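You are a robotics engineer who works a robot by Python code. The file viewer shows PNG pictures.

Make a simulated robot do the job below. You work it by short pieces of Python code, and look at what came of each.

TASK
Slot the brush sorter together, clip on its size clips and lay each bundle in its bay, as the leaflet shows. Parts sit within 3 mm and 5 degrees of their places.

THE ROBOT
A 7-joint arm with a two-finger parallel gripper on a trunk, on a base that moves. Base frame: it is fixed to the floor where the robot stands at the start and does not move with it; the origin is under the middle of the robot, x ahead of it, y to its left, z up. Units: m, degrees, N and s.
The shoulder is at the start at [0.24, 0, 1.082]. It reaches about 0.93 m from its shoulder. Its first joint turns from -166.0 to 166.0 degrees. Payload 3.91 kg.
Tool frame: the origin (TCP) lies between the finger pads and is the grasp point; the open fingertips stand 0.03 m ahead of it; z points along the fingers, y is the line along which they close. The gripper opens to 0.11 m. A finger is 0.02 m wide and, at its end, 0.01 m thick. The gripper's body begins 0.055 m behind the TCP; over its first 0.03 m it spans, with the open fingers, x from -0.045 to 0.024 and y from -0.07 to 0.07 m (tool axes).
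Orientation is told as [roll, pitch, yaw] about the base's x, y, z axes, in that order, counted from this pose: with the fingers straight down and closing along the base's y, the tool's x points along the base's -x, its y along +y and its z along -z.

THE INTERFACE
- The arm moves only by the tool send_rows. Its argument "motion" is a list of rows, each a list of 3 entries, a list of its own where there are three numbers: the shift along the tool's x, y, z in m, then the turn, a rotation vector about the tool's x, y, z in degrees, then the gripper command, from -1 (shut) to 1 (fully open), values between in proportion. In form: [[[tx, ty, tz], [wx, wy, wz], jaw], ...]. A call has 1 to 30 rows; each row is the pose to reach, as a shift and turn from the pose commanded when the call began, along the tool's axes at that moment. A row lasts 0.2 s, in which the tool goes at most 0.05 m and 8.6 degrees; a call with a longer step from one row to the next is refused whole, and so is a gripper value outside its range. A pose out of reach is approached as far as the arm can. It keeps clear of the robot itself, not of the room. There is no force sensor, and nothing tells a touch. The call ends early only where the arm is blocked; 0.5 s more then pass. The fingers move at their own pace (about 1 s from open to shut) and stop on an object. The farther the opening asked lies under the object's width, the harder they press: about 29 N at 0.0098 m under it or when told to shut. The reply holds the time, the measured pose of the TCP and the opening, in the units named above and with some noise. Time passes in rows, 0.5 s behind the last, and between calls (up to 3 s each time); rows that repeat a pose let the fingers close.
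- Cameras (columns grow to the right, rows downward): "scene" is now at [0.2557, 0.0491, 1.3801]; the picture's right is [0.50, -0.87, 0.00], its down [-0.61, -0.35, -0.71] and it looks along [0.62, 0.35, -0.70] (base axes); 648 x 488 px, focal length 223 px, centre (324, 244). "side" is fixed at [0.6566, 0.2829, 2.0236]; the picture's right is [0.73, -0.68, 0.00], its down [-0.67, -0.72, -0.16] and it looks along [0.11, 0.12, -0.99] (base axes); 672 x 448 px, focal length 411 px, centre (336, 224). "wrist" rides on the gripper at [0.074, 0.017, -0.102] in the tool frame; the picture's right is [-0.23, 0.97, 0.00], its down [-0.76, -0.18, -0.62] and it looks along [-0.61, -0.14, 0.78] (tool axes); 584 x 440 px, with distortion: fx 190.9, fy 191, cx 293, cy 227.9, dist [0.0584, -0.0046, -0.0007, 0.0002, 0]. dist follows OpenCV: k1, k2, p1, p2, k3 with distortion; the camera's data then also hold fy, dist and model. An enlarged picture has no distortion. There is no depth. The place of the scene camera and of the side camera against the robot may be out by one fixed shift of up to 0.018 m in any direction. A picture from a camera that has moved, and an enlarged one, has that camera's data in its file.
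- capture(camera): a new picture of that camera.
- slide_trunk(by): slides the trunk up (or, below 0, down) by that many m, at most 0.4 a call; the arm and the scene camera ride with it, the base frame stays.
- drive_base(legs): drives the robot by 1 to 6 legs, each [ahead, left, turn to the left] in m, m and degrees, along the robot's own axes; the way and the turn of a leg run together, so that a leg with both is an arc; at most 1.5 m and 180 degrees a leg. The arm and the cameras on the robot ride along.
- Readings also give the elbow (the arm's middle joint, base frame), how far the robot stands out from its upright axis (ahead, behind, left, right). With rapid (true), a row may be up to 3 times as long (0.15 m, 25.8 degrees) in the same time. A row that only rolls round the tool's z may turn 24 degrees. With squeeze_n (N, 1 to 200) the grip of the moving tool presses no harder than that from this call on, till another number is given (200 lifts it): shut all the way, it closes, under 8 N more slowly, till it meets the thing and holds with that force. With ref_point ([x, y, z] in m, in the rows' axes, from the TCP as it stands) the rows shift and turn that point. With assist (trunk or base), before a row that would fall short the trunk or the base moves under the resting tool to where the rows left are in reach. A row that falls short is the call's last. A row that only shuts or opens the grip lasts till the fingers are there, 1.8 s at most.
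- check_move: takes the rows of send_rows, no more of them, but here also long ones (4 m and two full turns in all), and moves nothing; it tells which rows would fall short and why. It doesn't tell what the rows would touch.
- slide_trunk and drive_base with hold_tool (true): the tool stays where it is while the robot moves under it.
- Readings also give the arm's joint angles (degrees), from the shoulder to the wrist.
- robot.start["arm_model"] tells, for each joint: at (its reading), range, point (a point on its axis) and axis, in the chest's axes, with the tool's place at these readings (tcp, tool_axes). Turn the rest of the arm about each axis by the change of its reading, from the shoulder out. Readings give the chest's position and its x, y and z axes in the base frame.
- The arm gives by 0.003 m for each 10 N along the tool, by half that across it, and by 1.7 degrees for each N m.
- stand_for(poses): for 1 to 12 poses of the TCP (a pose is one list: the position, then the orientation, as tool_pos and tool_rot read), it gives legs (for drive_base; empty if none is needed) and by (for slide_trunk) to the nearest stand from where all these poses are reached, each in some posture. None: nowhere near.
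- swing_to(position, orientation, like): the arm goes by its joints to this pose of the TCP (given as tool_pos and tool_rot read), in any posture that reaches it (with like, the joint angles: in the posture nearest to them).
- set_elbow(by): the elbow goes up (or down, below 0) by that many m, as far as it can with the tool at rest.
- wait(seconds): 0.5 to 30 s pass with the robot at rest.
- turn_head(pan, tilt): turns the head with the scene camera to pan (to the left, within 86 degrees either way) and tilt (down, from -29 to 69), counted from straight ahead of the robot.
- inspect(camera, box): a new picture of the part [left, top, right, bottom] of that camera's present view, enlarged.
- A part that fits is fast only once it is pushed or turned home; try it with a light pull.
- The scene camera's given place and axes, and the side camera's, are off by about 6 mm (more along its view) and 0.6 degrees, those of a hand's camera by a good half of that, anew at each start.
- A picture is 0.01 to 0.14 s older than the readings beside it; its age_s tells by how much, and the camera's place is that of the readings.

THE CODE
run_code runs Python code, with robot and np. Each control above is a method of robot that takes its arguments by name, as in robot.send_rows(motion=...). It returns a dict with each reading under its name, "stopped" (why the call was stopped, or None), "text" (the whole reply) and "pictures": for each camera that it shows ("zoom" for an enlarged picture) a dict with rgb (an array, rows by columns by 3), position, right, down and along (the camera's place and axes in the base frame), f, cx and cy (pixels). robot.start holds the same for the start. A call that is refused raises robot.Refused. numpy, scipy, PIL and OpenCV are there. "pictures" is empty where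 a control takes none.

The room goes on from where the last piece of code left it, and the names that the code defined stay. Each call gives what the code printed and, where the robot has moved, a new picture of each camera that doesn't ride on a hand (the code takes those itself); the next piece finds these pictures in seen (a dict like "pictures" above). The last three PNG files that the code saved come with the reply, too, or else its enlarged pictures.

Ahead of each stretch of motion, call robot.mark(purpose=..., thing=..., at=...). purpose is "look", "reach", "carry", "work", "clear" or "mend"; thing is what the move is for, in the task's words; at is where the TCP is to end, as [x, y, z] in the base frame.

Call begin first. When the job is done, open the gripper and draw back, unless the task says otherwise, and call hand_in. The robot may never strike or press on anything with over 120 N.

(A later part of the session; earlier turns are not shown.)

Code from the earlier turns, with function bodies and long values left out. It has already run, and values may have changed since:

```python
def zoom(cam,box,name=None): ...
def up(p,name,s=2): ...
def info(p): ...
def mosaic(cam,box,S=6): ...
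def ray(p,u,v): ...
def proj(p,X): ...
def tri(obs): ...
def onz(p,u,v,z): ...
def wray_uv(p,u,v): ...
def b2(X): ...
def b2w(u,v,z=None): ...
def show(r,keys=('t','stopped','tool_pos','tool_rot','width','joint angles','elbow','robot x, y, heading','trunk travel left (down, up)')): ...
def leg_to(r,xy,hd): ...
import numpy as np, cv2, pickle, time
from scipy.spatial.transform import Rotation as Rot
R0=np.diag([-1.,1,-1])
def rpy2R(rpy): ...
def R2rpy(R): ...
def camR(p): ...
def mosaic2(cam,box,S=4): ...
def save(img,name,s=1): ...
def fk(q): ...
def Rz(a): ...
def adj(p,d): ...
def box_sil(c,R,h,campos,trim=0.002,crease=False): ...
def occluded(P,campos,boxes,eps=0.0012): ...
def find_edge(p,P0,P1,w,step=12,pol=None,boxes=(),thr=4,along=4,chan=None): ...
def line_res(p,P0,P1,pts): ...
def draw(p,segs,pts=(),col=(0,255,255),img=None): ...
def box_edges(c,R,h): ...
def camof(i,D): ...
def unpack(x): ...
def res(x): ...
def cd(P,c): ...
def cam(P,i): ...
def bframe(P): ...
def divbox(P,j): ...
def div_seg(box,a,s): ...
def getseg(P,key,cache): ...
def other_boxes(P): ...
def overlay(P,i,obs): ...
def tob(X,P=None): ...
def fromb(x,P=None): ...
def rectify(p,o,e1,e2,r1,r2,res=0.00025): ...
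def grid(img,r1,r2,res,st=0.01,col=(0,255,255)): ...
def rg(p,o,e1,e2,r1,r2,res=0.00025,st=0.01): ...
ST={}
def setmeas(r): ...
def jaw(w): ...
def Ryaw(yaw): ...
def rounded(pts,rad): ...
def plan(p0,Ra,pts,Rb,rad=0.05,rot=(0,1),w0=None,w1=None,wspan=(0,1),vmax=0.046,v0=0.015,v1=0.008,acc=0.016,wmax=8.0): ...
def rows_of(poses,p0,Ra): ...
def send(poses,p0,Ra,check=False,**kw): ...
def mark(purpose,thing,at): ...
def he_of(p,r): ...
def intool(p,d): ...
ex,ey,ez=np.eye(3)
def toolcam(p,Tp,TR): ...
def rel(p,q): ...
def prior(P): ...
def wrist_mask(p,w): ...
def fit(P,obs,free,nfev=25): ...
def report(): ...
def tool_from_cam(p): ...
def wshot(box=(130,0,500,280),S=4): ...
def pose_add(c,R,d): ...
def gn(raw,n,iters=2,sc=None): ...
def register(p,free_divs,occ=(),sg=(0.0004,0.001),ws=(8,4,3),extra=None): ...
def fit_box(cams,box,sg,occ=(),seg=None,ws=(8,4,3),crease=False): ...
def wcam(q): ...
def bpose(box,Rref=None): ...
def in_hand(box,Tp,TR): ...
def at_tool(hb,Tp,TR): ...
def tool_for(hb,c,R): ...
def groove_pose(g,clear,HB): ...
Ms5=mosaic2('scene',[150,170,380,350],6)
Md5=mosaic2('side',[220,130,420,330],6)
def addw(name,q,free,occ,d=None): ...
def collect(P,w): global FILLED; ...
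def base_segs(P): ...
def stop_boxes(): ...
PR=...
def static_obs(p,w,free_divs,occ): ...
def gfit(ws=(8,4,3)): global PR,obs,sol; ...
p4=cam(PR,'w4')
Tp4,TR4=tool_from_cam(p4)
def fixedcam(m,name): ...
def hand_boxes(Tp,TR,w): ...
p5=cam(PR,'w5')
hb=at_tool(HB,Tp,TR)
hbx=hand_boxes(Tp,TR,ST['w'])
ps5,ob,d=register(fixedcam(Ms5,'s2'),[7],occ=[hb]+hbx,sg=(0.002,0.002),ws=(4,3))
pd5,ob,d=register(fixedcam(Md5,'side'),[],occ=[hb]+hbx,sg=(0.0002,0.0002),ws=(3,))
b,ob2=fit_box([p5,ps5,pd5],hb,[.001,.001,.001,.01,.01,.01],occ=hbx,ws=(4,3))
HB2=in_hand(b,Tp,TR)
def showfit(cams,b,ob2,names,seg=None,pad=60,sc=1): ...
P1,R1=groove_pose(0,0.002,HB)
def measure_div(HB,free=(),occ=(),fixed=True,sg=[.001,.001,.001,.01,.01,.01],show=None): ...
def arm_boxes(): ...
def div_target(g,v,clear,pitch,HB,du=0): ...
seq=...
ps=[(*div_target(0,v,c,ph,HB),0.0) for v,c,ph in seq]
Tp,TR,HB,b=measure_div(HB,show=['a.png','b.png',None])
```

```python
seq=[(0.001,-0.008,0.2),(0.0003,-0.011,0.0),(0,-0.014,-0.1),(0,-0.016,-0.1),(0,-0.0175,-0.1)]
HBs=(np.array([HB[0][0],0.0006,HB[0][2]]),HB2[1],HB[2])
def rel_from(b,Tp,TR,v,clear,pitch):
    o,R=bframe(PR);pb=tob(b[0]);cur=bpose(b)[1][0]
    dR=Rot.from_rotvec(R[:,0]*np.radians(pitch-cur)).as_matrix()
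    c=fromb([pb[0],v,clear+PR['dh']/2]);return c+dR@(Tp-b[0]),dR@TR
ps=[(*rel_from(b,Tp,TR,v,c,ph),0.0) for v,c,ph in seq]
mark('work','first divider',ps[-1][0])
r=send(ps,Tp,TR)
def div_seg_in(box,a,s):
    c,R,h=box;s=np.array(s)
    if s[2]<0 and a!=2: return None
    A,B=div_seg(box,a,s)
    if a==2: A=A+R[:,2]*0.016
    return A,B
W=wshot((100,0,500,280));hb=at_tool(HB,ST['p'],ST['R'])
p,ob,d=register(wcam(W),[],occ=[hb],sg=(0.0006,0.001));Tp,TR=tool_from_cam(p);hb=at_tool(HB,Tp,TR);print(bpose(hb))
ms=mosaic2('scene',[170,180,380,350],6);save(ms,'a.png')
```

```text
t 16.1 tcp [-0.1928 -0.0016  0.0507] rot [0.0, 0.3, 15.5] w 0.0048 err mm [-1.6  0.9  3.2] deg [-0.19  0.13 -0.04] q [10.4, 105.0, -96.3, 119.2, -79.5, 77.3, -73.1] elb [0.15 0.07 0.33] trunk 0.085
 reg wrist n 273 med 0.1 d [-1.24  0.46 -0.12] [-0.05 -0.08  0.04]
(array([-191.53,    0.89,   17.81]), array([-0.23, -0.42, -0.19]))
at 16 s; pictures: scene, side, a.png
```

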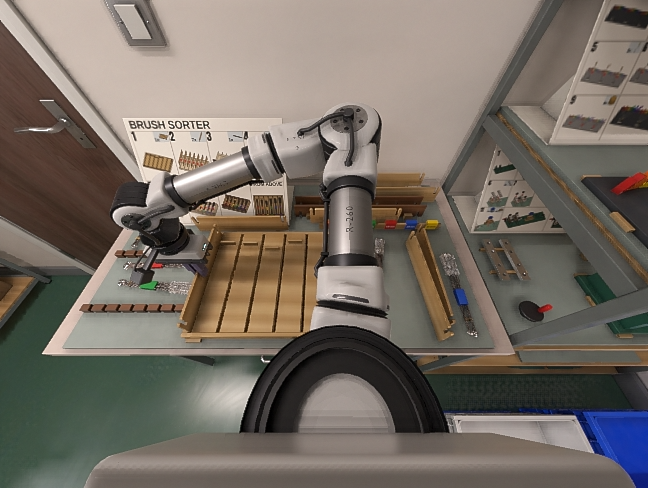

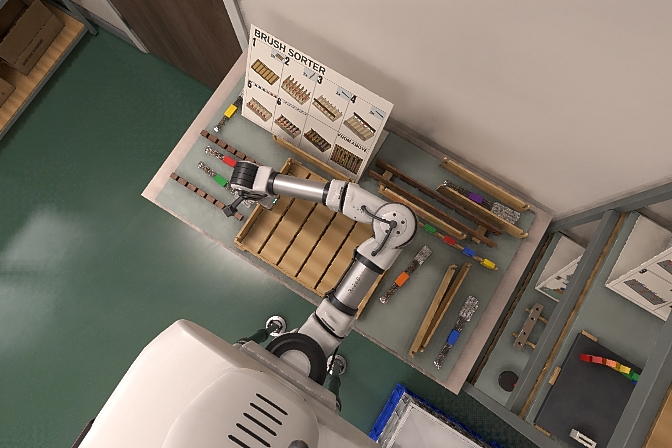

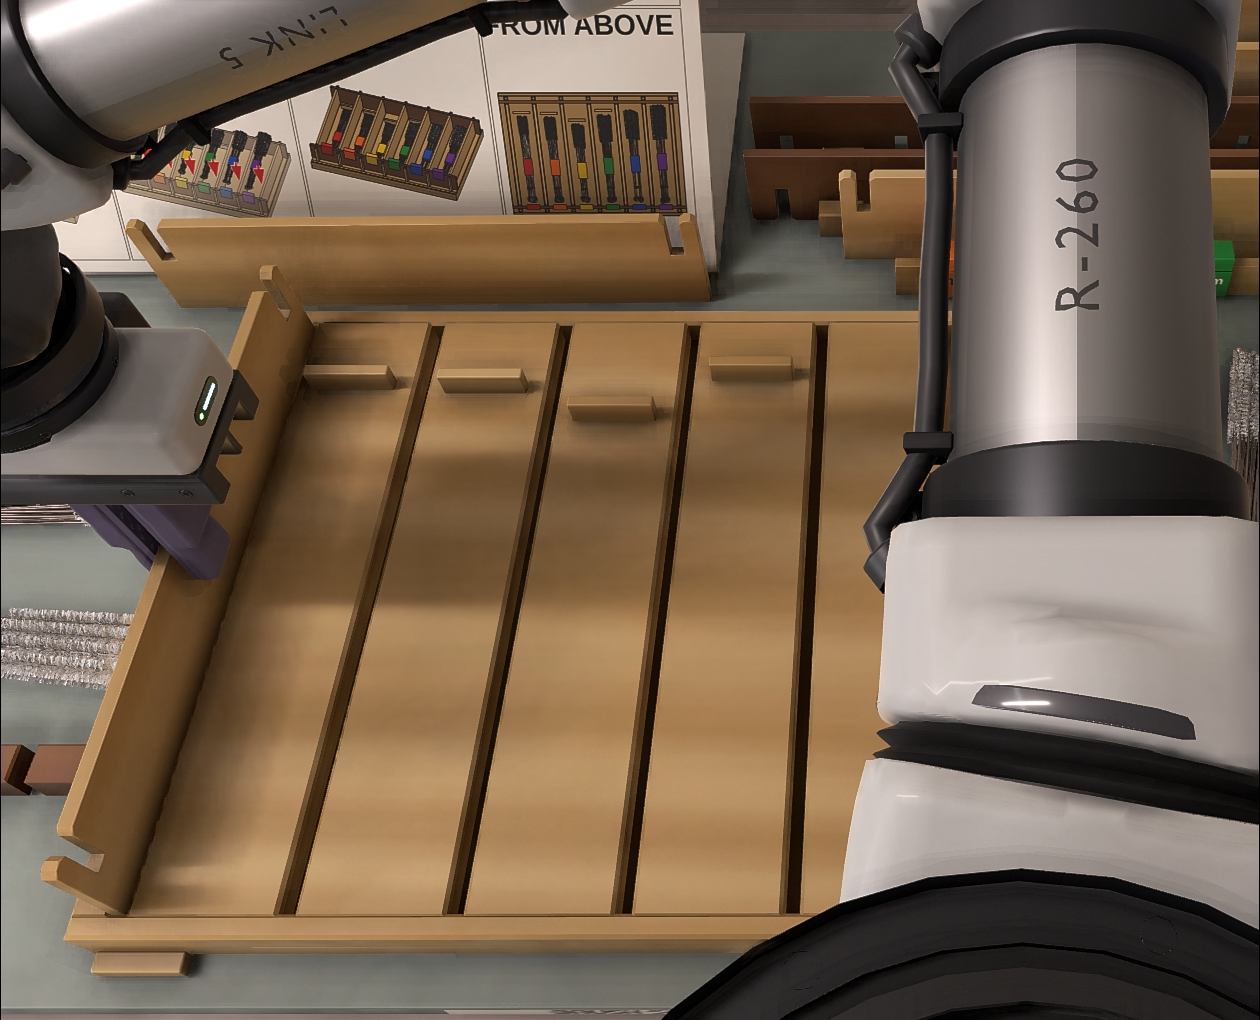

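```python
cp,cR=ST['cp'],ST['cR']
ps=[(cp+[0,0,dz],cR,0.0) for dz in (0.002,0.004,0.006,0.008,0.010)]
mark('work','first divider',ps[-1][0])
r=send(ps,cp,cR,squeeze_n=3)
def seat_box(g,v=0):
    o,R=bframe(PR);return fromb([(g-3)*PR['pitch'],v,PR['dh']/2-0.014]),R@Rz(90),np.array([PR['dl'],PR['dt']/2,PR['dh']/2])
ms=mosaic2('scene',[170,180,380,350],6);md=mosaic2('side',[225,140,420,330],6)
hbx=hand_boxes(ST['p'],ST['R'],ST['w'])+arm_boxes()
W=wshot((100,0,500,280));FILLED=[0];sb=seat_box(0)
p,ob,d=register(wcam(W),[],occ=[sb],sg=(0.0006,0.001));Tp,TR=tool_from_cam(p)
a,_,_=register(fixedcam(ms,'s2'),[],occ=[sb]+hbx,sg=(0.001,0.001),ws=(4,3))
cams=[p,a,fixedcam(md,'side')]
b,ob2=fit_box(cams,sb,[.002,.0003,.005,.01,.01,.003],occ=hbx,seg=div_seg_in,ws=(16,8,4));print(bpose(b))
showfit(cams,b,ob2,['a.png','b.png',None],seg=div_seg_in)
```

```text
t 17.4 tcp [-0.1912 -0.0073  0.0558] rot [0.1, 0.4, 15.5] w 0.0059 err mm [-0.1 -4.7 -1.7] deg [-0.29  0.23 -0.04] q [10.6, 105.3, -95.6, 119.7, -78.8, 77.5, -72.8] elb [0.16 0.07 0.33] trunk 0.085
 reg wrist n 270 med 0.12 d [ 0.02  0.01 -0.02] [-0.02 -0.04  0.01]
 reg scene n 194 med 0.09 d [-0.07 -0.55 -0.22] [-0.    0.01  0.05]
 box n 55 med 0.8 d [ 0.93 -0.47 -1.78] [ 0.87 -0.42  0.13] sd [0.09 0.08 0.2 ] [0.14 0.15 0.04]
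(array([-191.26,    0.93,   15.84]), array([0.42, 0.87, 0.13]))
at 17 s; pictures: scene, side, a.png, b.png
```

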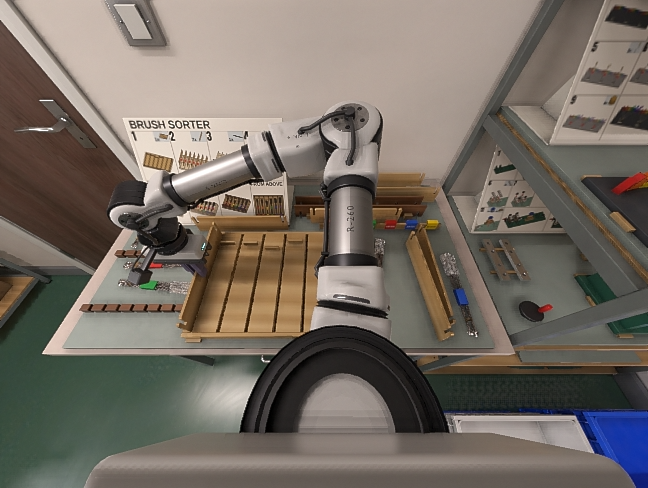

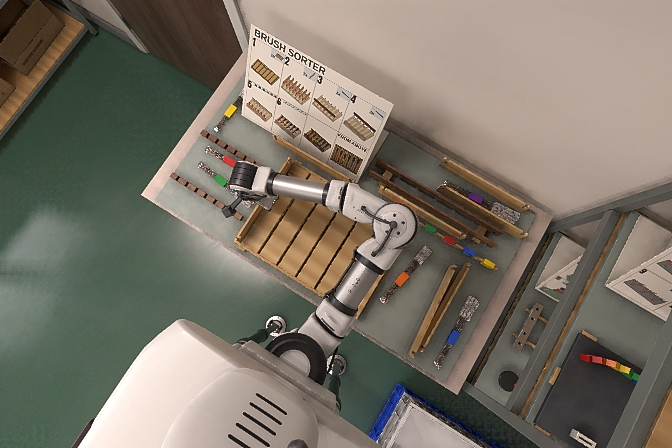

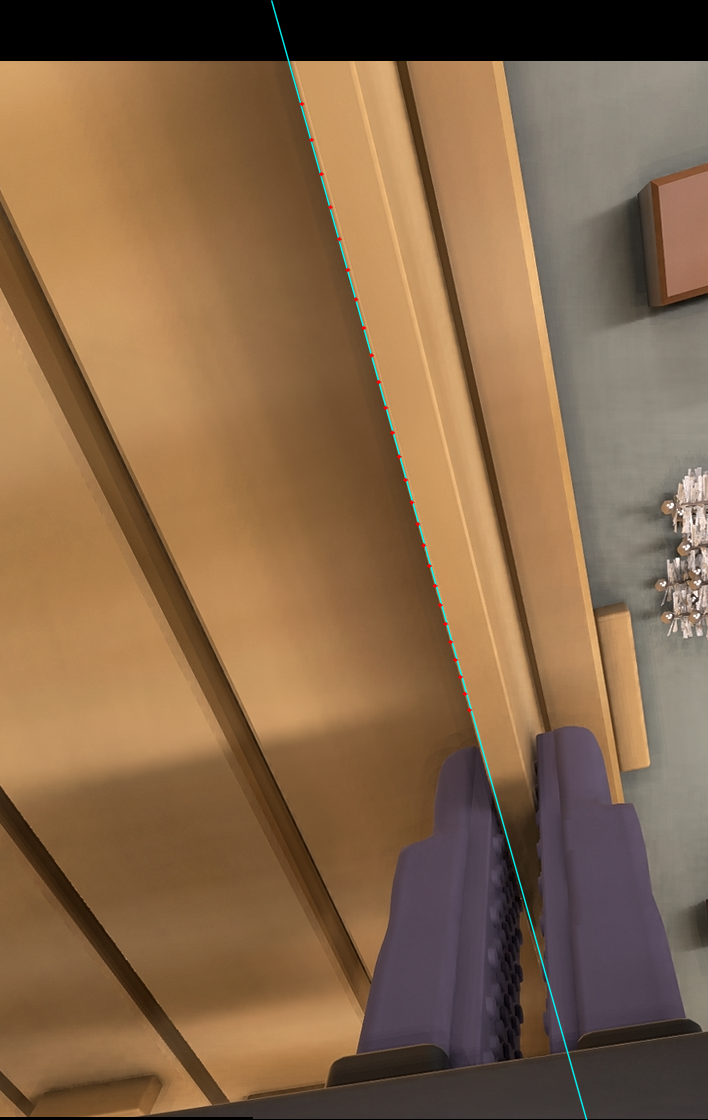

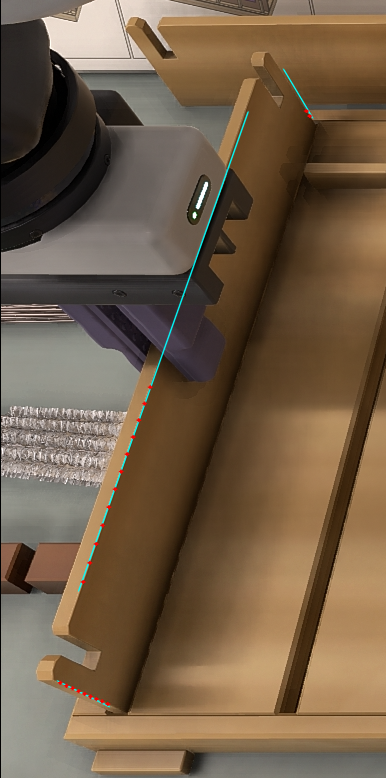

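```python
save(ms,'a.png')
im=draw(a,box_edges(*seat_box(0)));save(im[240:960,0:400],'b.png',1.8)
im=draw(cams[2],box_edges(*seat_box(0)));save(im[50:750,0:550],'c.png',1.8)
```

```text
at 17 s; pictures: a.png, b.png, c.png
```

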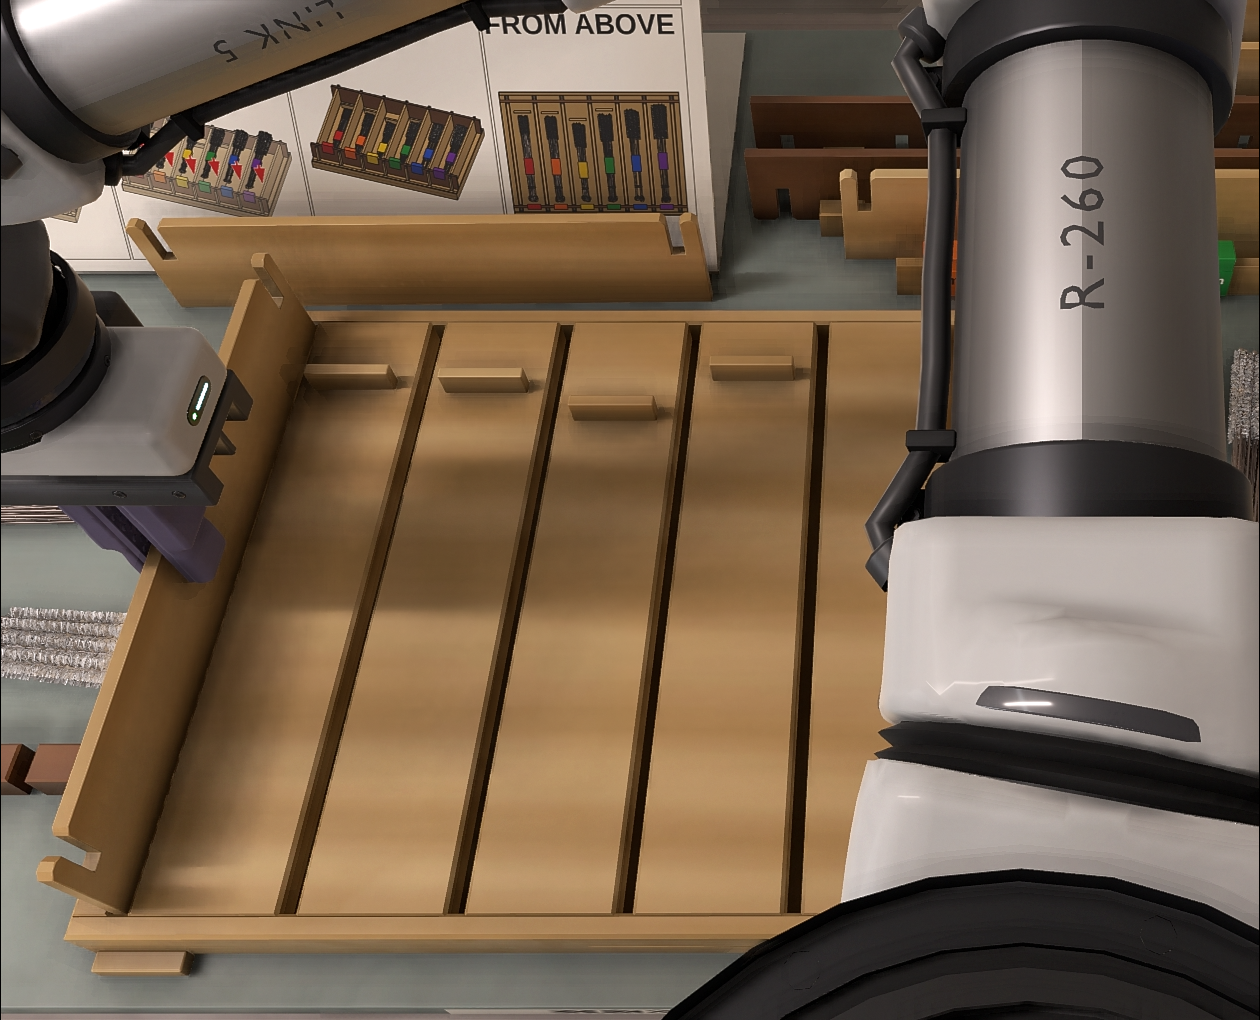

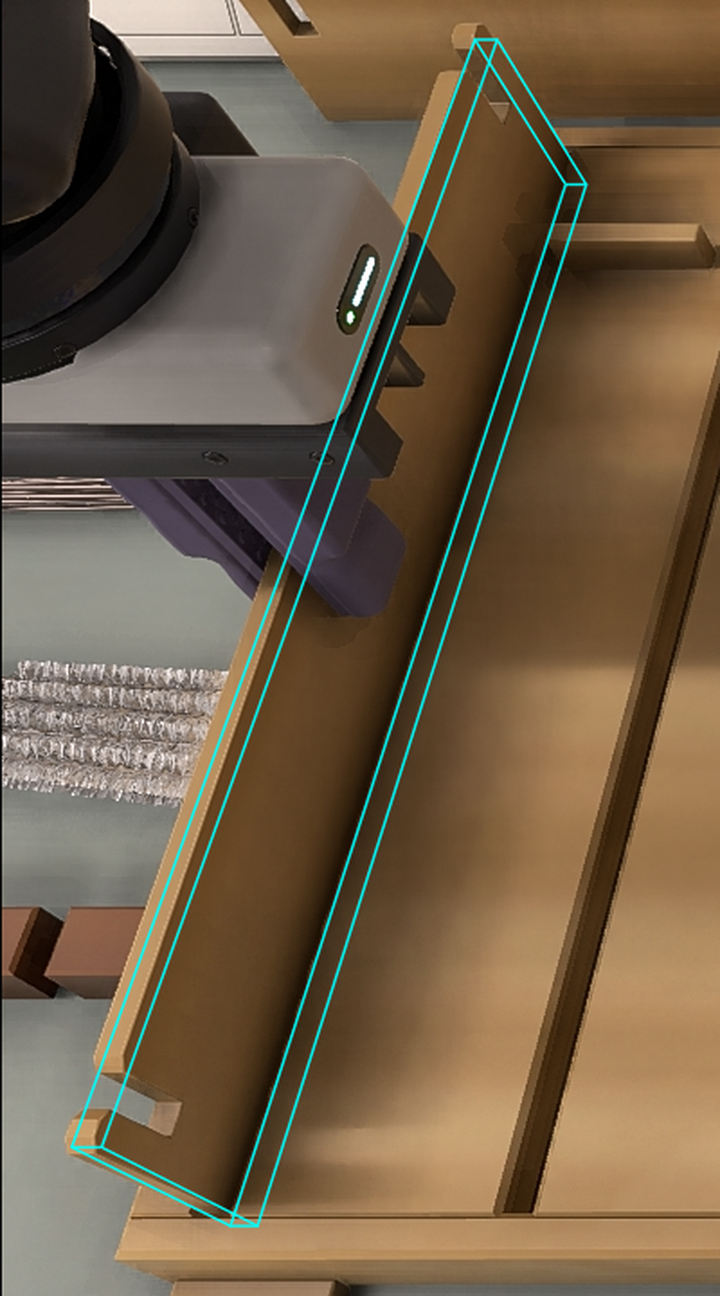

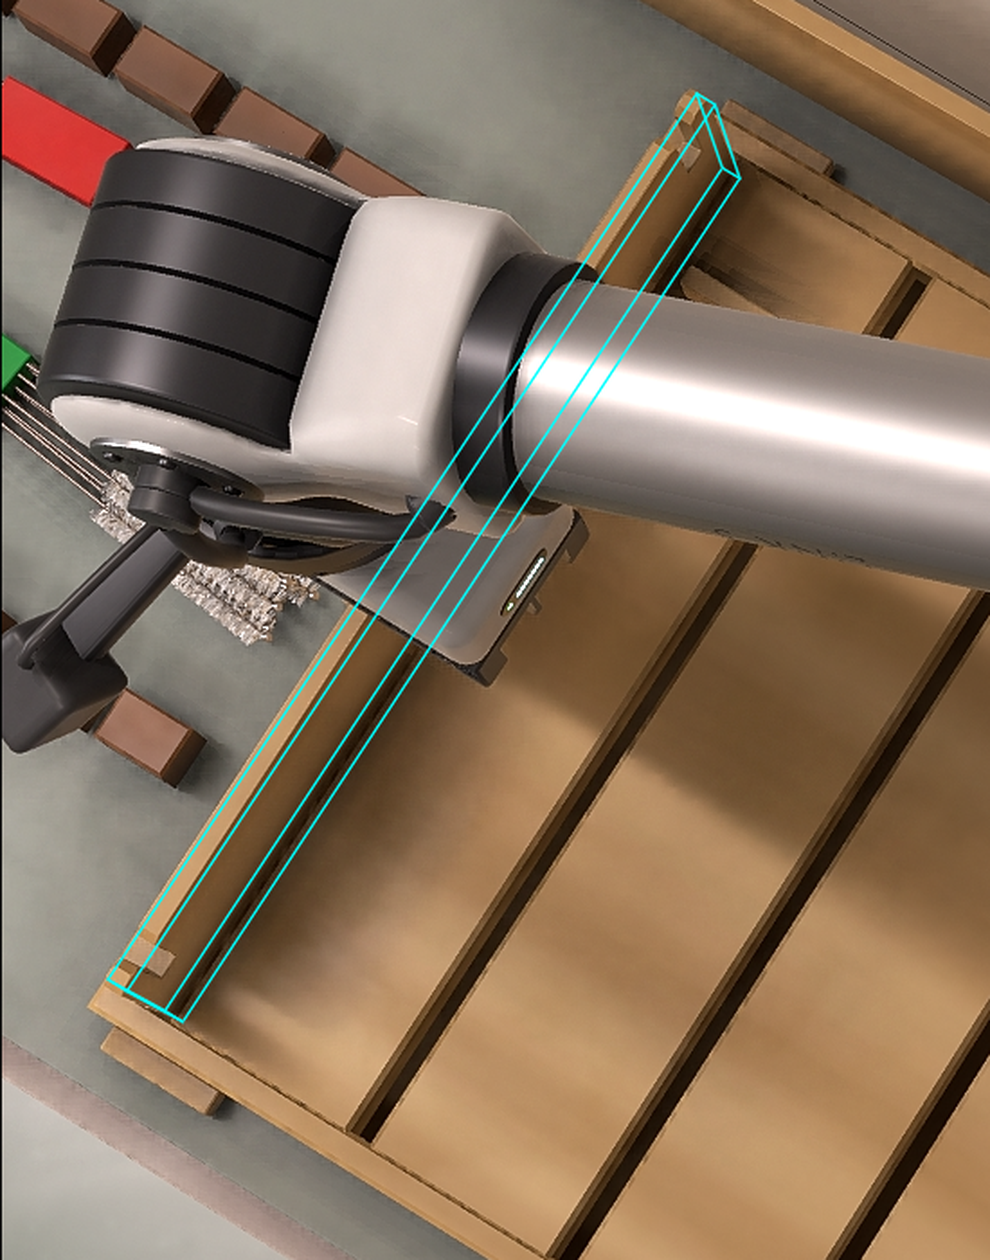

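```python
o,R=bframe(PR);ims=[]
for i,g in(('w3',6),('w3',5),('w2',6),('w2',5)):
    ims.append(rg(cam(PR,i),fromb([(g-3)*PR['pitch']-0.0032,0,0]),R[:,1],R[:,2],(0.125,0.155),(-0.02,0.005),0.00008,0.005))
save(np.hstack(ims),'a.png')
sb=seat_box(0);b0=(sb[0]+[0,0,0.005],Rot.from_rotvec(R[:,0]*np.radians(1.0)).as_matrix()@sb[1],sb[2])
b,ob2=fit_box(cams,b0,[.002,.0003,.005,.01,.02,.003],occ=hbx,seg=div_seg_in,ws=(6,4,3));print(bpose(b))
showfit(cams,b,ob2,[None,'b.png','c.png'],seg=div_seg_in,sc=1.5)
```

```text
box n 63 med 0.15 d [-0.65 -0.04  1.44] [ 0.04 -0.3  -0.03] sd [0.07 0.07 0.22] [0.14 0.15 0.03]
(array([-191.69,   -0.67,   24.05]), array([ 1.3 ,  0.04, -0.03]))
at 17 s; pictures: a.png, b.png, c.png
```

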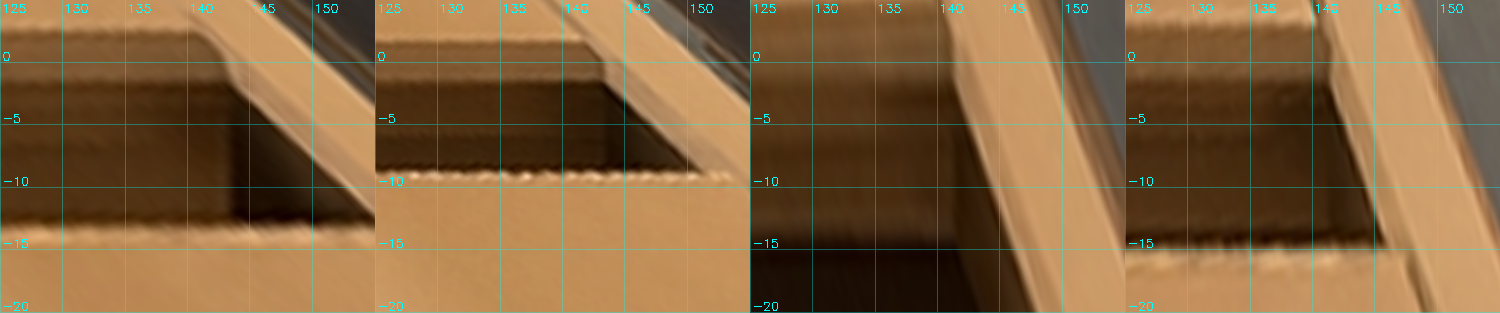

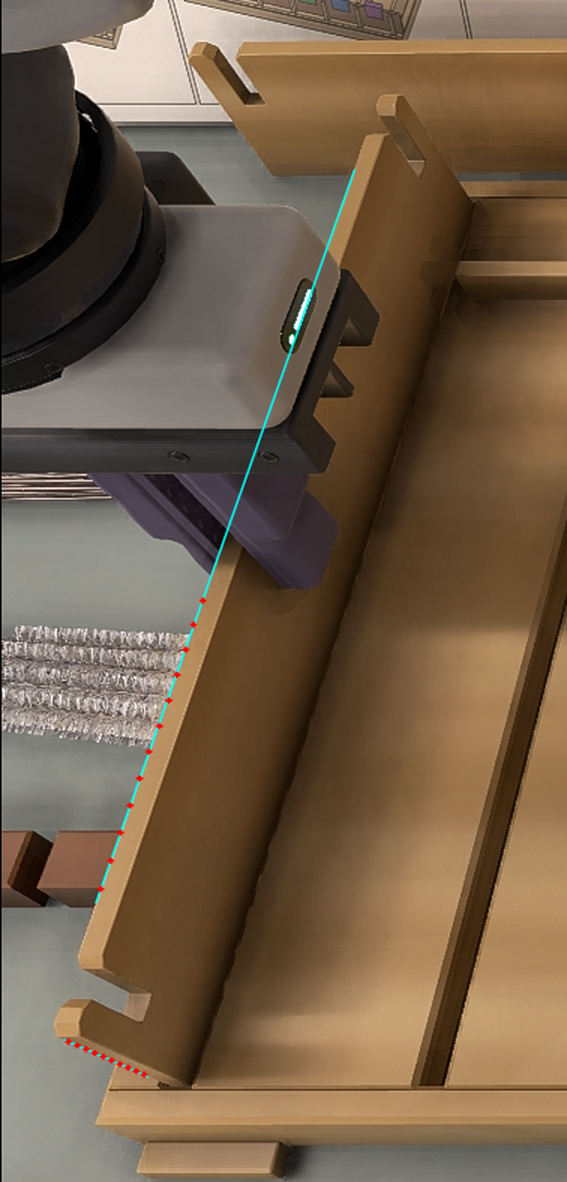

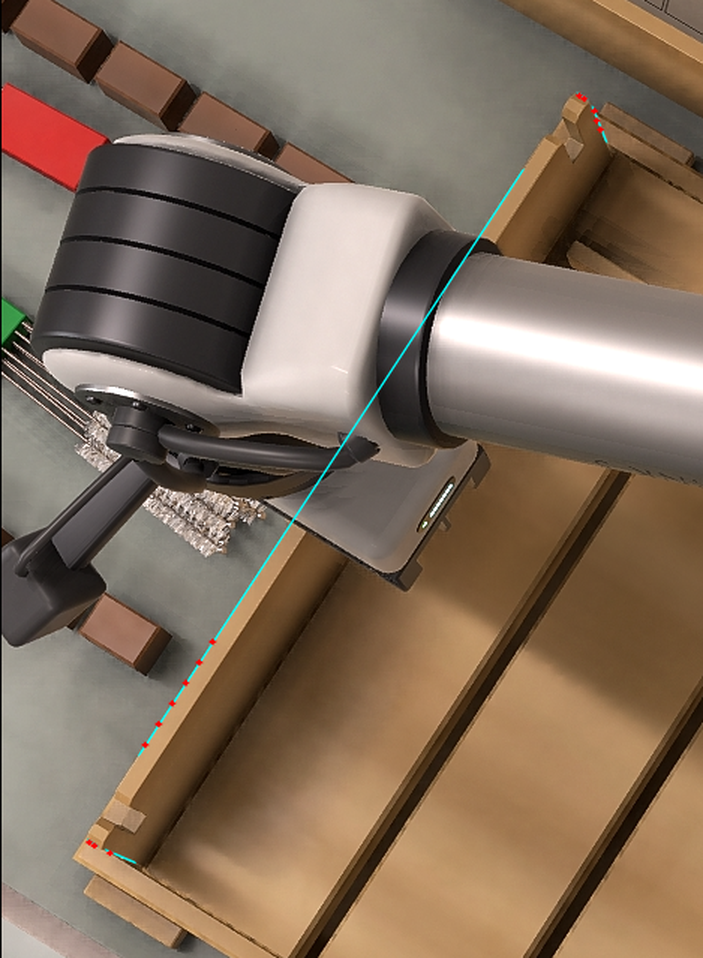

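```python
cp,cR=ST['cp'],ST['cR'];z0=ST['p'][2]
ps=[(cp+[0,0,dz],cR,0.0) for dz in (-0.003,-0.006,-0.008)]
mark('mend','first divider',ST['p']-[0,0,0.0065])
r=send(ps,cp,cR,squeeze_n=3)
cp2=ST['cp']
ps=[(cp2+[0,0,dz],cR,0.0) for dz in (0,0,-0.002,-0.004,-0.006,-0.008)]
r=send(ps,cp2,cR,squeeze_n=200)
def look_seated(g,show=None,ws=(6,4,3),v=0,dz=0):
    ms=mosaic2('scene',[170,180,380,350],6);md=mosaic2('side',[225,140,420,330],6)
    hbx=hand_boxes(ST['p'],ST['R'],ST['w'])+arm_boxes();oth=[seat_box(k_) for k_ in FILLED if k_!=g]
    W=wshot((100,0,500,280));sb=seat_box(g,v);sb=(sb[0]+[0,0,dz],sb[1],sb[2])
    p,ob,d=register(wcam(W),[],occ=[sb]+oth,sg=(0.0006,0.001));Tp,TR=tool_from_cam(p)
    a,_,_=register(fixedcam(ms,'s2'),[],occ=[sb]+hbx+oth,sg=(0.001,0.001),ws=(4,3))
    cams=[p,a,fixedcam(md,'side')]
    b,ob2=fit_box(cams,sb,[.002,.0003,.005,.01,.01,.003],occ=hbx+oth,seg=div_seg_in,ws=ws);print(' pose',*bpose(b),'tcp',tob(Tp))
    if show: showfit(cams,b,ob2,show,seg=div_seg_in,sc=1.3)
    ST['cams']=cams
    return b
b=look_seated(0,[None,'a.png','b.png'])
```

```text
t 18.2 tcp [-0.1925 -0.0055  0.0498] rot [0.1, 0.3, 15.5] w 0.006 err mm [-1.3 -2.9  0.3] deg [-0.19  0.23 -0.04] q [10.4, 104.9, -96.4, 119.7, -79.6, 77.1, -72.7] elb [0.16 0.07 0.33] trunk 0.085
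t 19.5 tcp [-0.1926 -0.0055  0.0494] rot [0.2, 0.3, 15.5] w 0.0052 err mm [-1.4 -3.   7.9] deg [-0.19  0.33 -0.04] q [10.2, 104.7, -96.6, 119.5, -79.8, 77.0, -72.7] elb [0.15 0.07 0.33] trunk 0.085
 reg wrist n 259 med 0.12 d [-1.23  0.08  0.37] [-0.02 -0.06 -0.03]
 reg scene n 191 med 0.13 d [ 0.44 -0.63 -1.17] [0.01 0.01 0.04]
 box n 63 med 0.18 d [-0.17  0.01  0.37] [-0.04  0.05 -0.04] sd [0.07 0.07 0.2 ] [0.14 0.13 0.03]
 pose [-191.74   -0.17   17.99] [-0.05 -0.04 -0.04] tcp [-0.1912 -0.0055  0.0492]
at 20 s; pictures: scene, side, a.png, b.png
```

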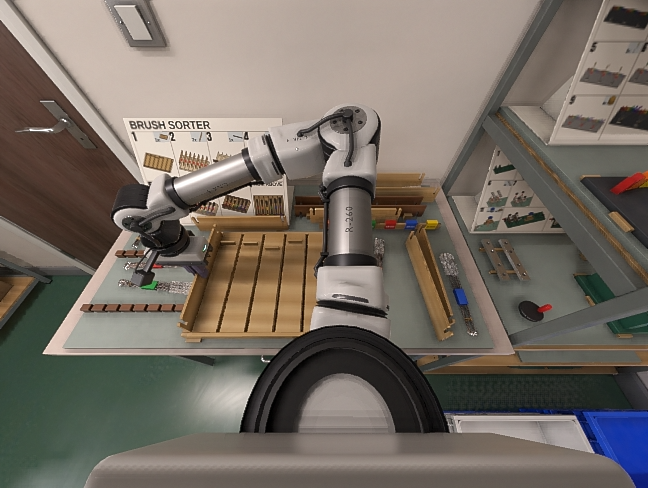

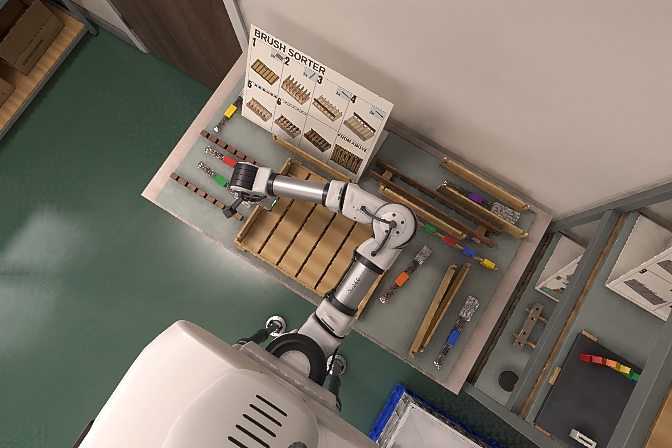

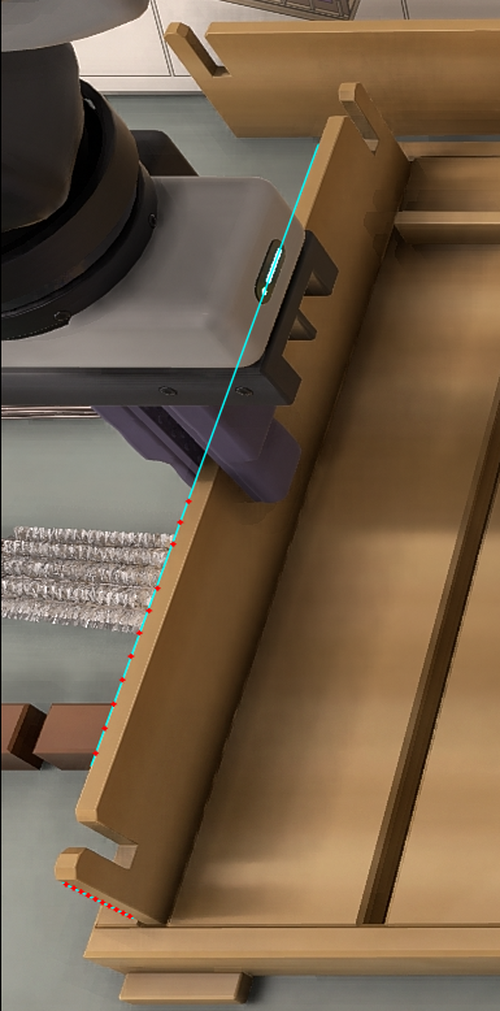

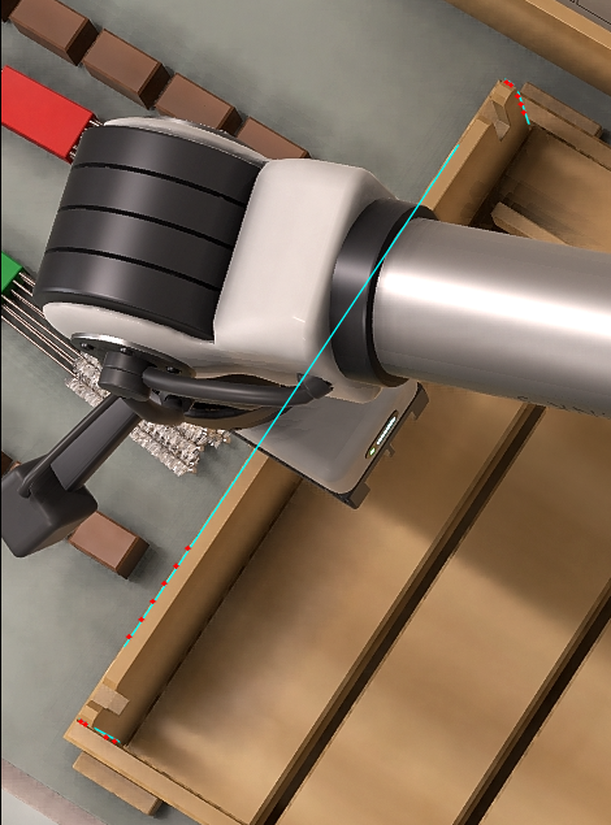

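```python
cp,cR=ST['cp'],ST['cR']
ps=[(cp+[0,0,dz],cR,0.0) for dz in (0.004,0.008,0.010,0.012,0.014)]
mark('work','first divider',ST['p']+[0,0,0.004])
r=send(ps,cp,cR,squeeze_n=3)
b1=look_seated(0,[None,'a.png',None],dz=0.0)
b1=look_seated(0,[None,'b.png',None],dz=0.003)
```

```text
t 20.7 tcp [-0.1917 -0.0055  0.0542] rot [0.1, 0.6, 15.6] w 0.0057 err mm [-0.6 -2.9 -1.3] deg [-0.49  0.23  0.06] q [10.6, 105.1, -95.8, 119.6, -79.0, 77.4, -73.0] elb [0.16 0.07 0.33] trunk 0.085
 reg wrist n 269 med 0.1 d [-0.48 -0.09  0.29] [-0.04 -0.05  0.01]
 reg scene n 194 med 0.1 d [-0.07 -0.56 -0.16] [-0.    0.02  0.05]
 box n 63 med 0.17 d [-0.19 -0.02  5.3 ] [ 0.01  0.05 -0.04] sd [0.07 0.07 0.18] [0.14 0.12 0.03]
 pose [-191.71   -0.19   22.92] [-0.05  0.01 -0.04] tcp [-0.1911 -0.0054  0.054 ]
 reg wrist n 269 med 0.11 d [-0.48 -0.09  0.29] [-0.04 -0.05  0.01]
 reg scene n 194 med 0.1 d [-0.07 -0.56 -0.16] [-0.    0.02  0.05]
 box n 63 med 0.15 d [-0.19 -0.02  2.35] [ 0.01  0.02 -0.04] sd [0.07 0.07 0.18] [0.14 0.12 0.03]
 pose [-191.71   -0.19   22.97] [-0.02  0.01 -0.04] tcp [-0.1911 -0.0054  0.054 ]
at 21 s; pictures: scene, side, a.png, b.png
```

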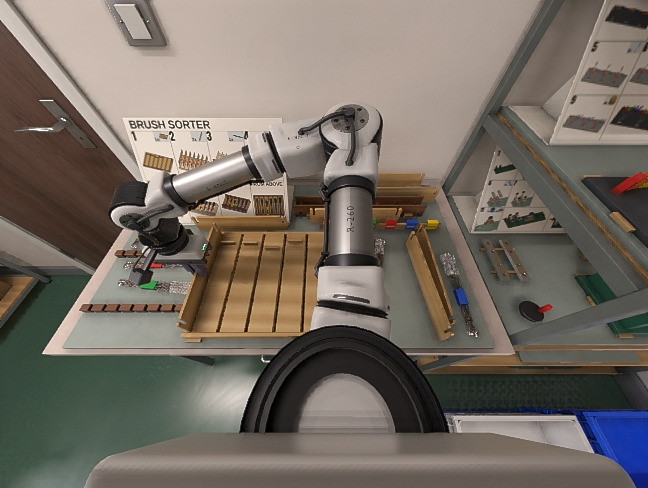

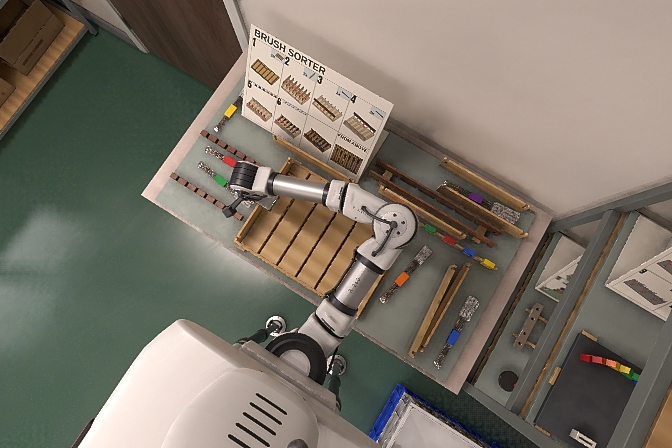

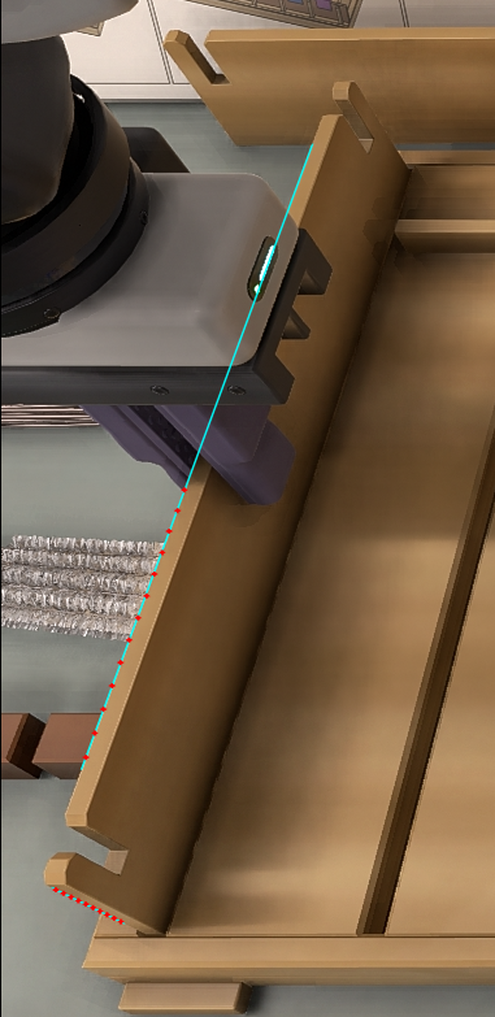

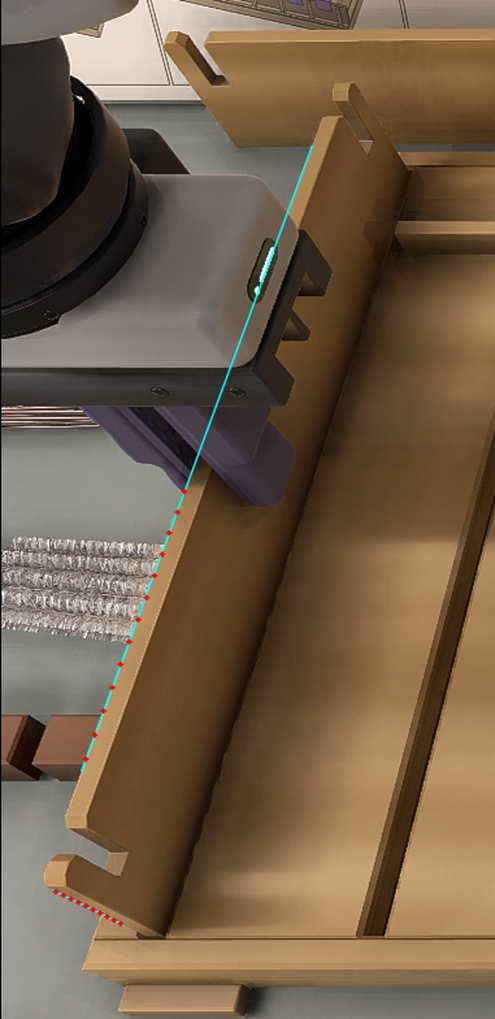

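```python
cp,cR=ST['cp'],ST['cR']
ps=[(cp+[0,0,dz],cR,0.0) for dz in (-0.003,-0.006,-0.0075)]
ps+=[(ps[-1][0],cR,0.022)]
mark('work','first divider',ST['p']-[0,0,0.005])
r=send(ps,cp,cR,squeeze_n=200)
def div_grasp(j,along=0.0,dz=0.0):
    c,Rd,h=divbox(PR,j);return c+Rd[:,0]*along+[0,0,h[2]+dz],Ryaw(PR['d%da'%j])
G,Rg=div_grasp(3,0.02)
p0,R0_=ST['p'],ST['R'];zc=PR['bz']+0.115
hov=G+[0,0,0.034]
ps=plan(p0,R0_,[np.r_[p0[:2],zc],np.r_[G[:2],zc],hov],Rg,rad=[0.035,0.035],rot=(0.15,0.8),w0=0.022,w1=0.014,wspan=(0.3,0.7),v1=0.004,acc=0.012)
mark('reach','second divider',G)
r=send(ps,p0,R0_)
W=wshot((100,0,500,280));save(W,'a.png',0.8)
p,ob,d=register(wcam(W),[2,3],occ=[],sg=(0.0006,0.001));Tp,TR=tool_from_cam(p);print(tob(Tp),R2rpy(TR),tob(G))
o,R=bframe(PR)
c4=tob(divbox(PR,4)[0]);c7=tob(divbox(PR,7)[0])
ims=[rg(cam(PR,'w2'),divbox(PR,4)[0]-divbox(PR,4)[1][:,1]*0.003,divbox(PR,4)[1][:,0],ez,(0.11,0.15),(-0.005,0.04),0.0001,0.005),
rg(cam(PR,'w2'),divbox(PR,4)[0]-divbox(PR,4)[1][:,1]*0.003,divbox(PR,4)[1][:,0],ez,(-0.15,-0.11),(-0.005,0.04),0.0001,0.005),
rg(cam(PR,'s2'),divbox(PR,4)[0]-divbox(PR,4)[1][:,1]*0.003,divbox(PR,4)[1][:,0],ez,(-0.15,-0.11),(-0.005,0.04),0.0001,0.005),
rg(cam(PR,'s0'),divbox(PR,4)[0]-divbox(PR,4)[1][:,1]*0.003,divbox(PR,4)[1][:,0],ez,(0.11,0.15),(-0.005,0.04),0.0001,0.005)]
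save(np.hstack(ims),'b.png')
```

```text
t 22.0 tcp [-0.1915 -0.0056  0.0464] rot [0.1, 0.5, 15.6] w 0.022 err mm [-0.3 -3.1 -1.6] deg [-0.39  0.23  0.06] q [10.4, 104.7, -96.6, 119.7, -79.9, 76.9, -72.7] elb [0.15 0.07 0.32] trunk 0.085
t 26.0 tcp [0.399  0.031  0.0723] rot [-0.2, 0.2, 15.8] w 0.0143 err mm [1.3 0.9 0.6] deg [-0.2  -0.2   0.12] q [101.2, 90.3, -83.9, 121.1, -86.7, 95.2, -160.2] elb [ 0.49 -0.32  0.24] trunk 0.085
 reg wrist n 189 med 0.12 d [ 1.13 -0.09 -0.95] [0.01 0.03 0.  ]
[0.3977 0.0306 0.073 ] [-0.1634  0.194  15.8085] [0.3977 0.0301 0.0377]
at 26 s; pictures: scene, side, a.png, b.png
```

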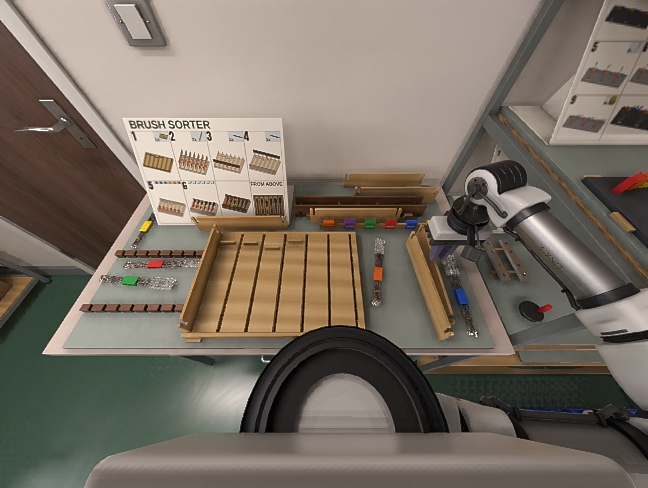

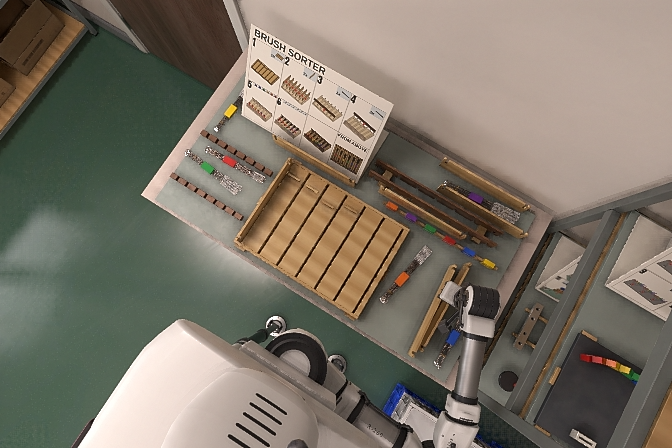

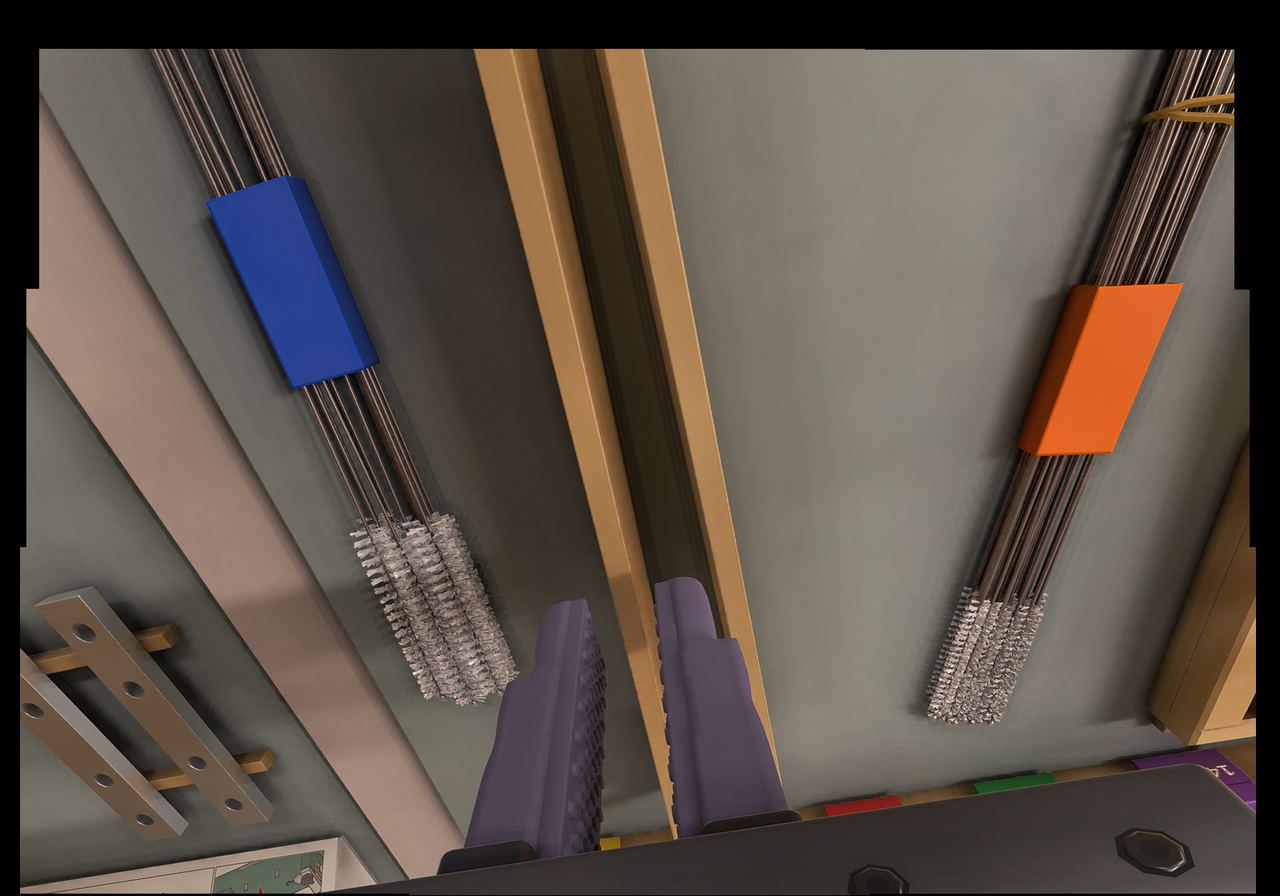

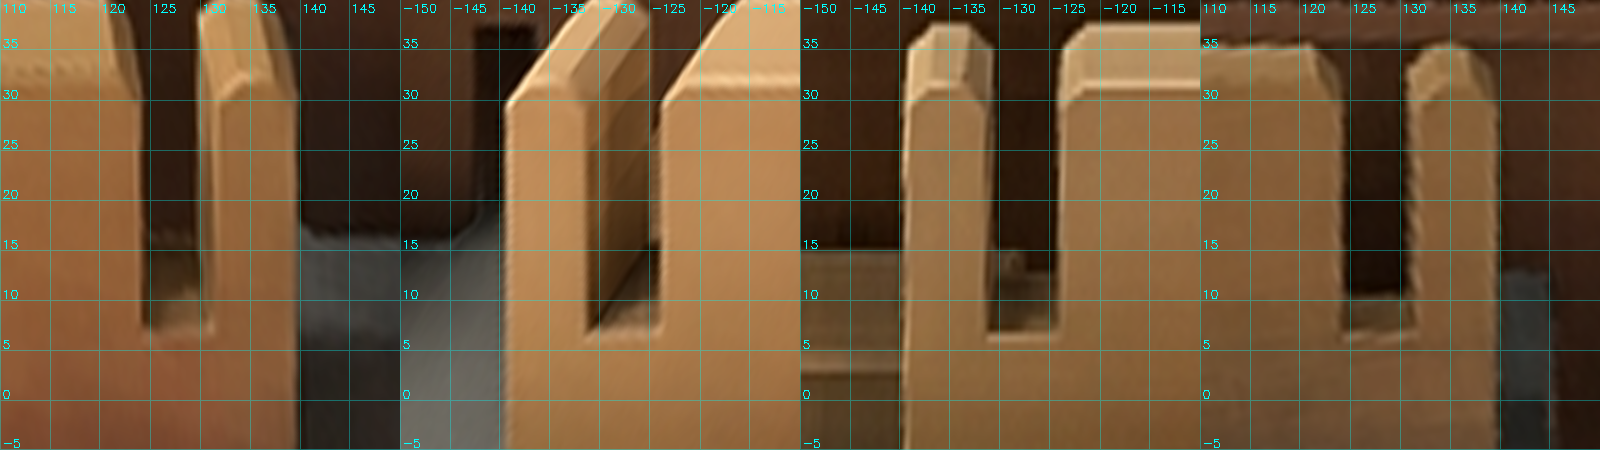

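```python
Ms7=mosaic2('scene',[60,200,380,350],6);Md7=mosaic2('side',[150,110,420,330],6)
save(Ms7,'a.png',0.9);save(Md7,'b.png',0.9)
hbx=hand_boxes(ST['p'],ST['R'],ST['w'])+arm_boxes();sb=seat_box(0)
a,_,_=register(fixedcam(Ms7,'s2'),[7],occ=[sb]+hbx,sg=(0.001,0.001),ws=(4,3))
c,_,_=register(fixedcam(Md7,'side'),[7],occ=[sb]+hbx,sg=(0.003,0.0001),ws=(4,3))
b,ob2=fit_box([a,fixedcam(Md7,'side')],sb,[.002,.0003,.005,.01,.01,.003],occ=hbx,seg=div_seg_in,ws=(6,4,3));print(bpose(b))
```

```text
reg scene n 463 med 0.17 d [-0.15 -0.43 -0.64] [0.   0.03 0.03]
 reg side n 506 med 0.25 d [ 0.14 -0.08  0.12] [-0.  0.  0.]
 box n 83 med 0.19 d [-0.4   0.21 -0.12] [-0.38  0.09  0.02] sd [0.07 0.08 0.18] [0.16 0.08 0.03]
(array([-191.94,   -0.4 ,   17.5 ]), array([-0.09, -0.38,  0.02]))
at 26 s; pictures: a.png, b.png
```

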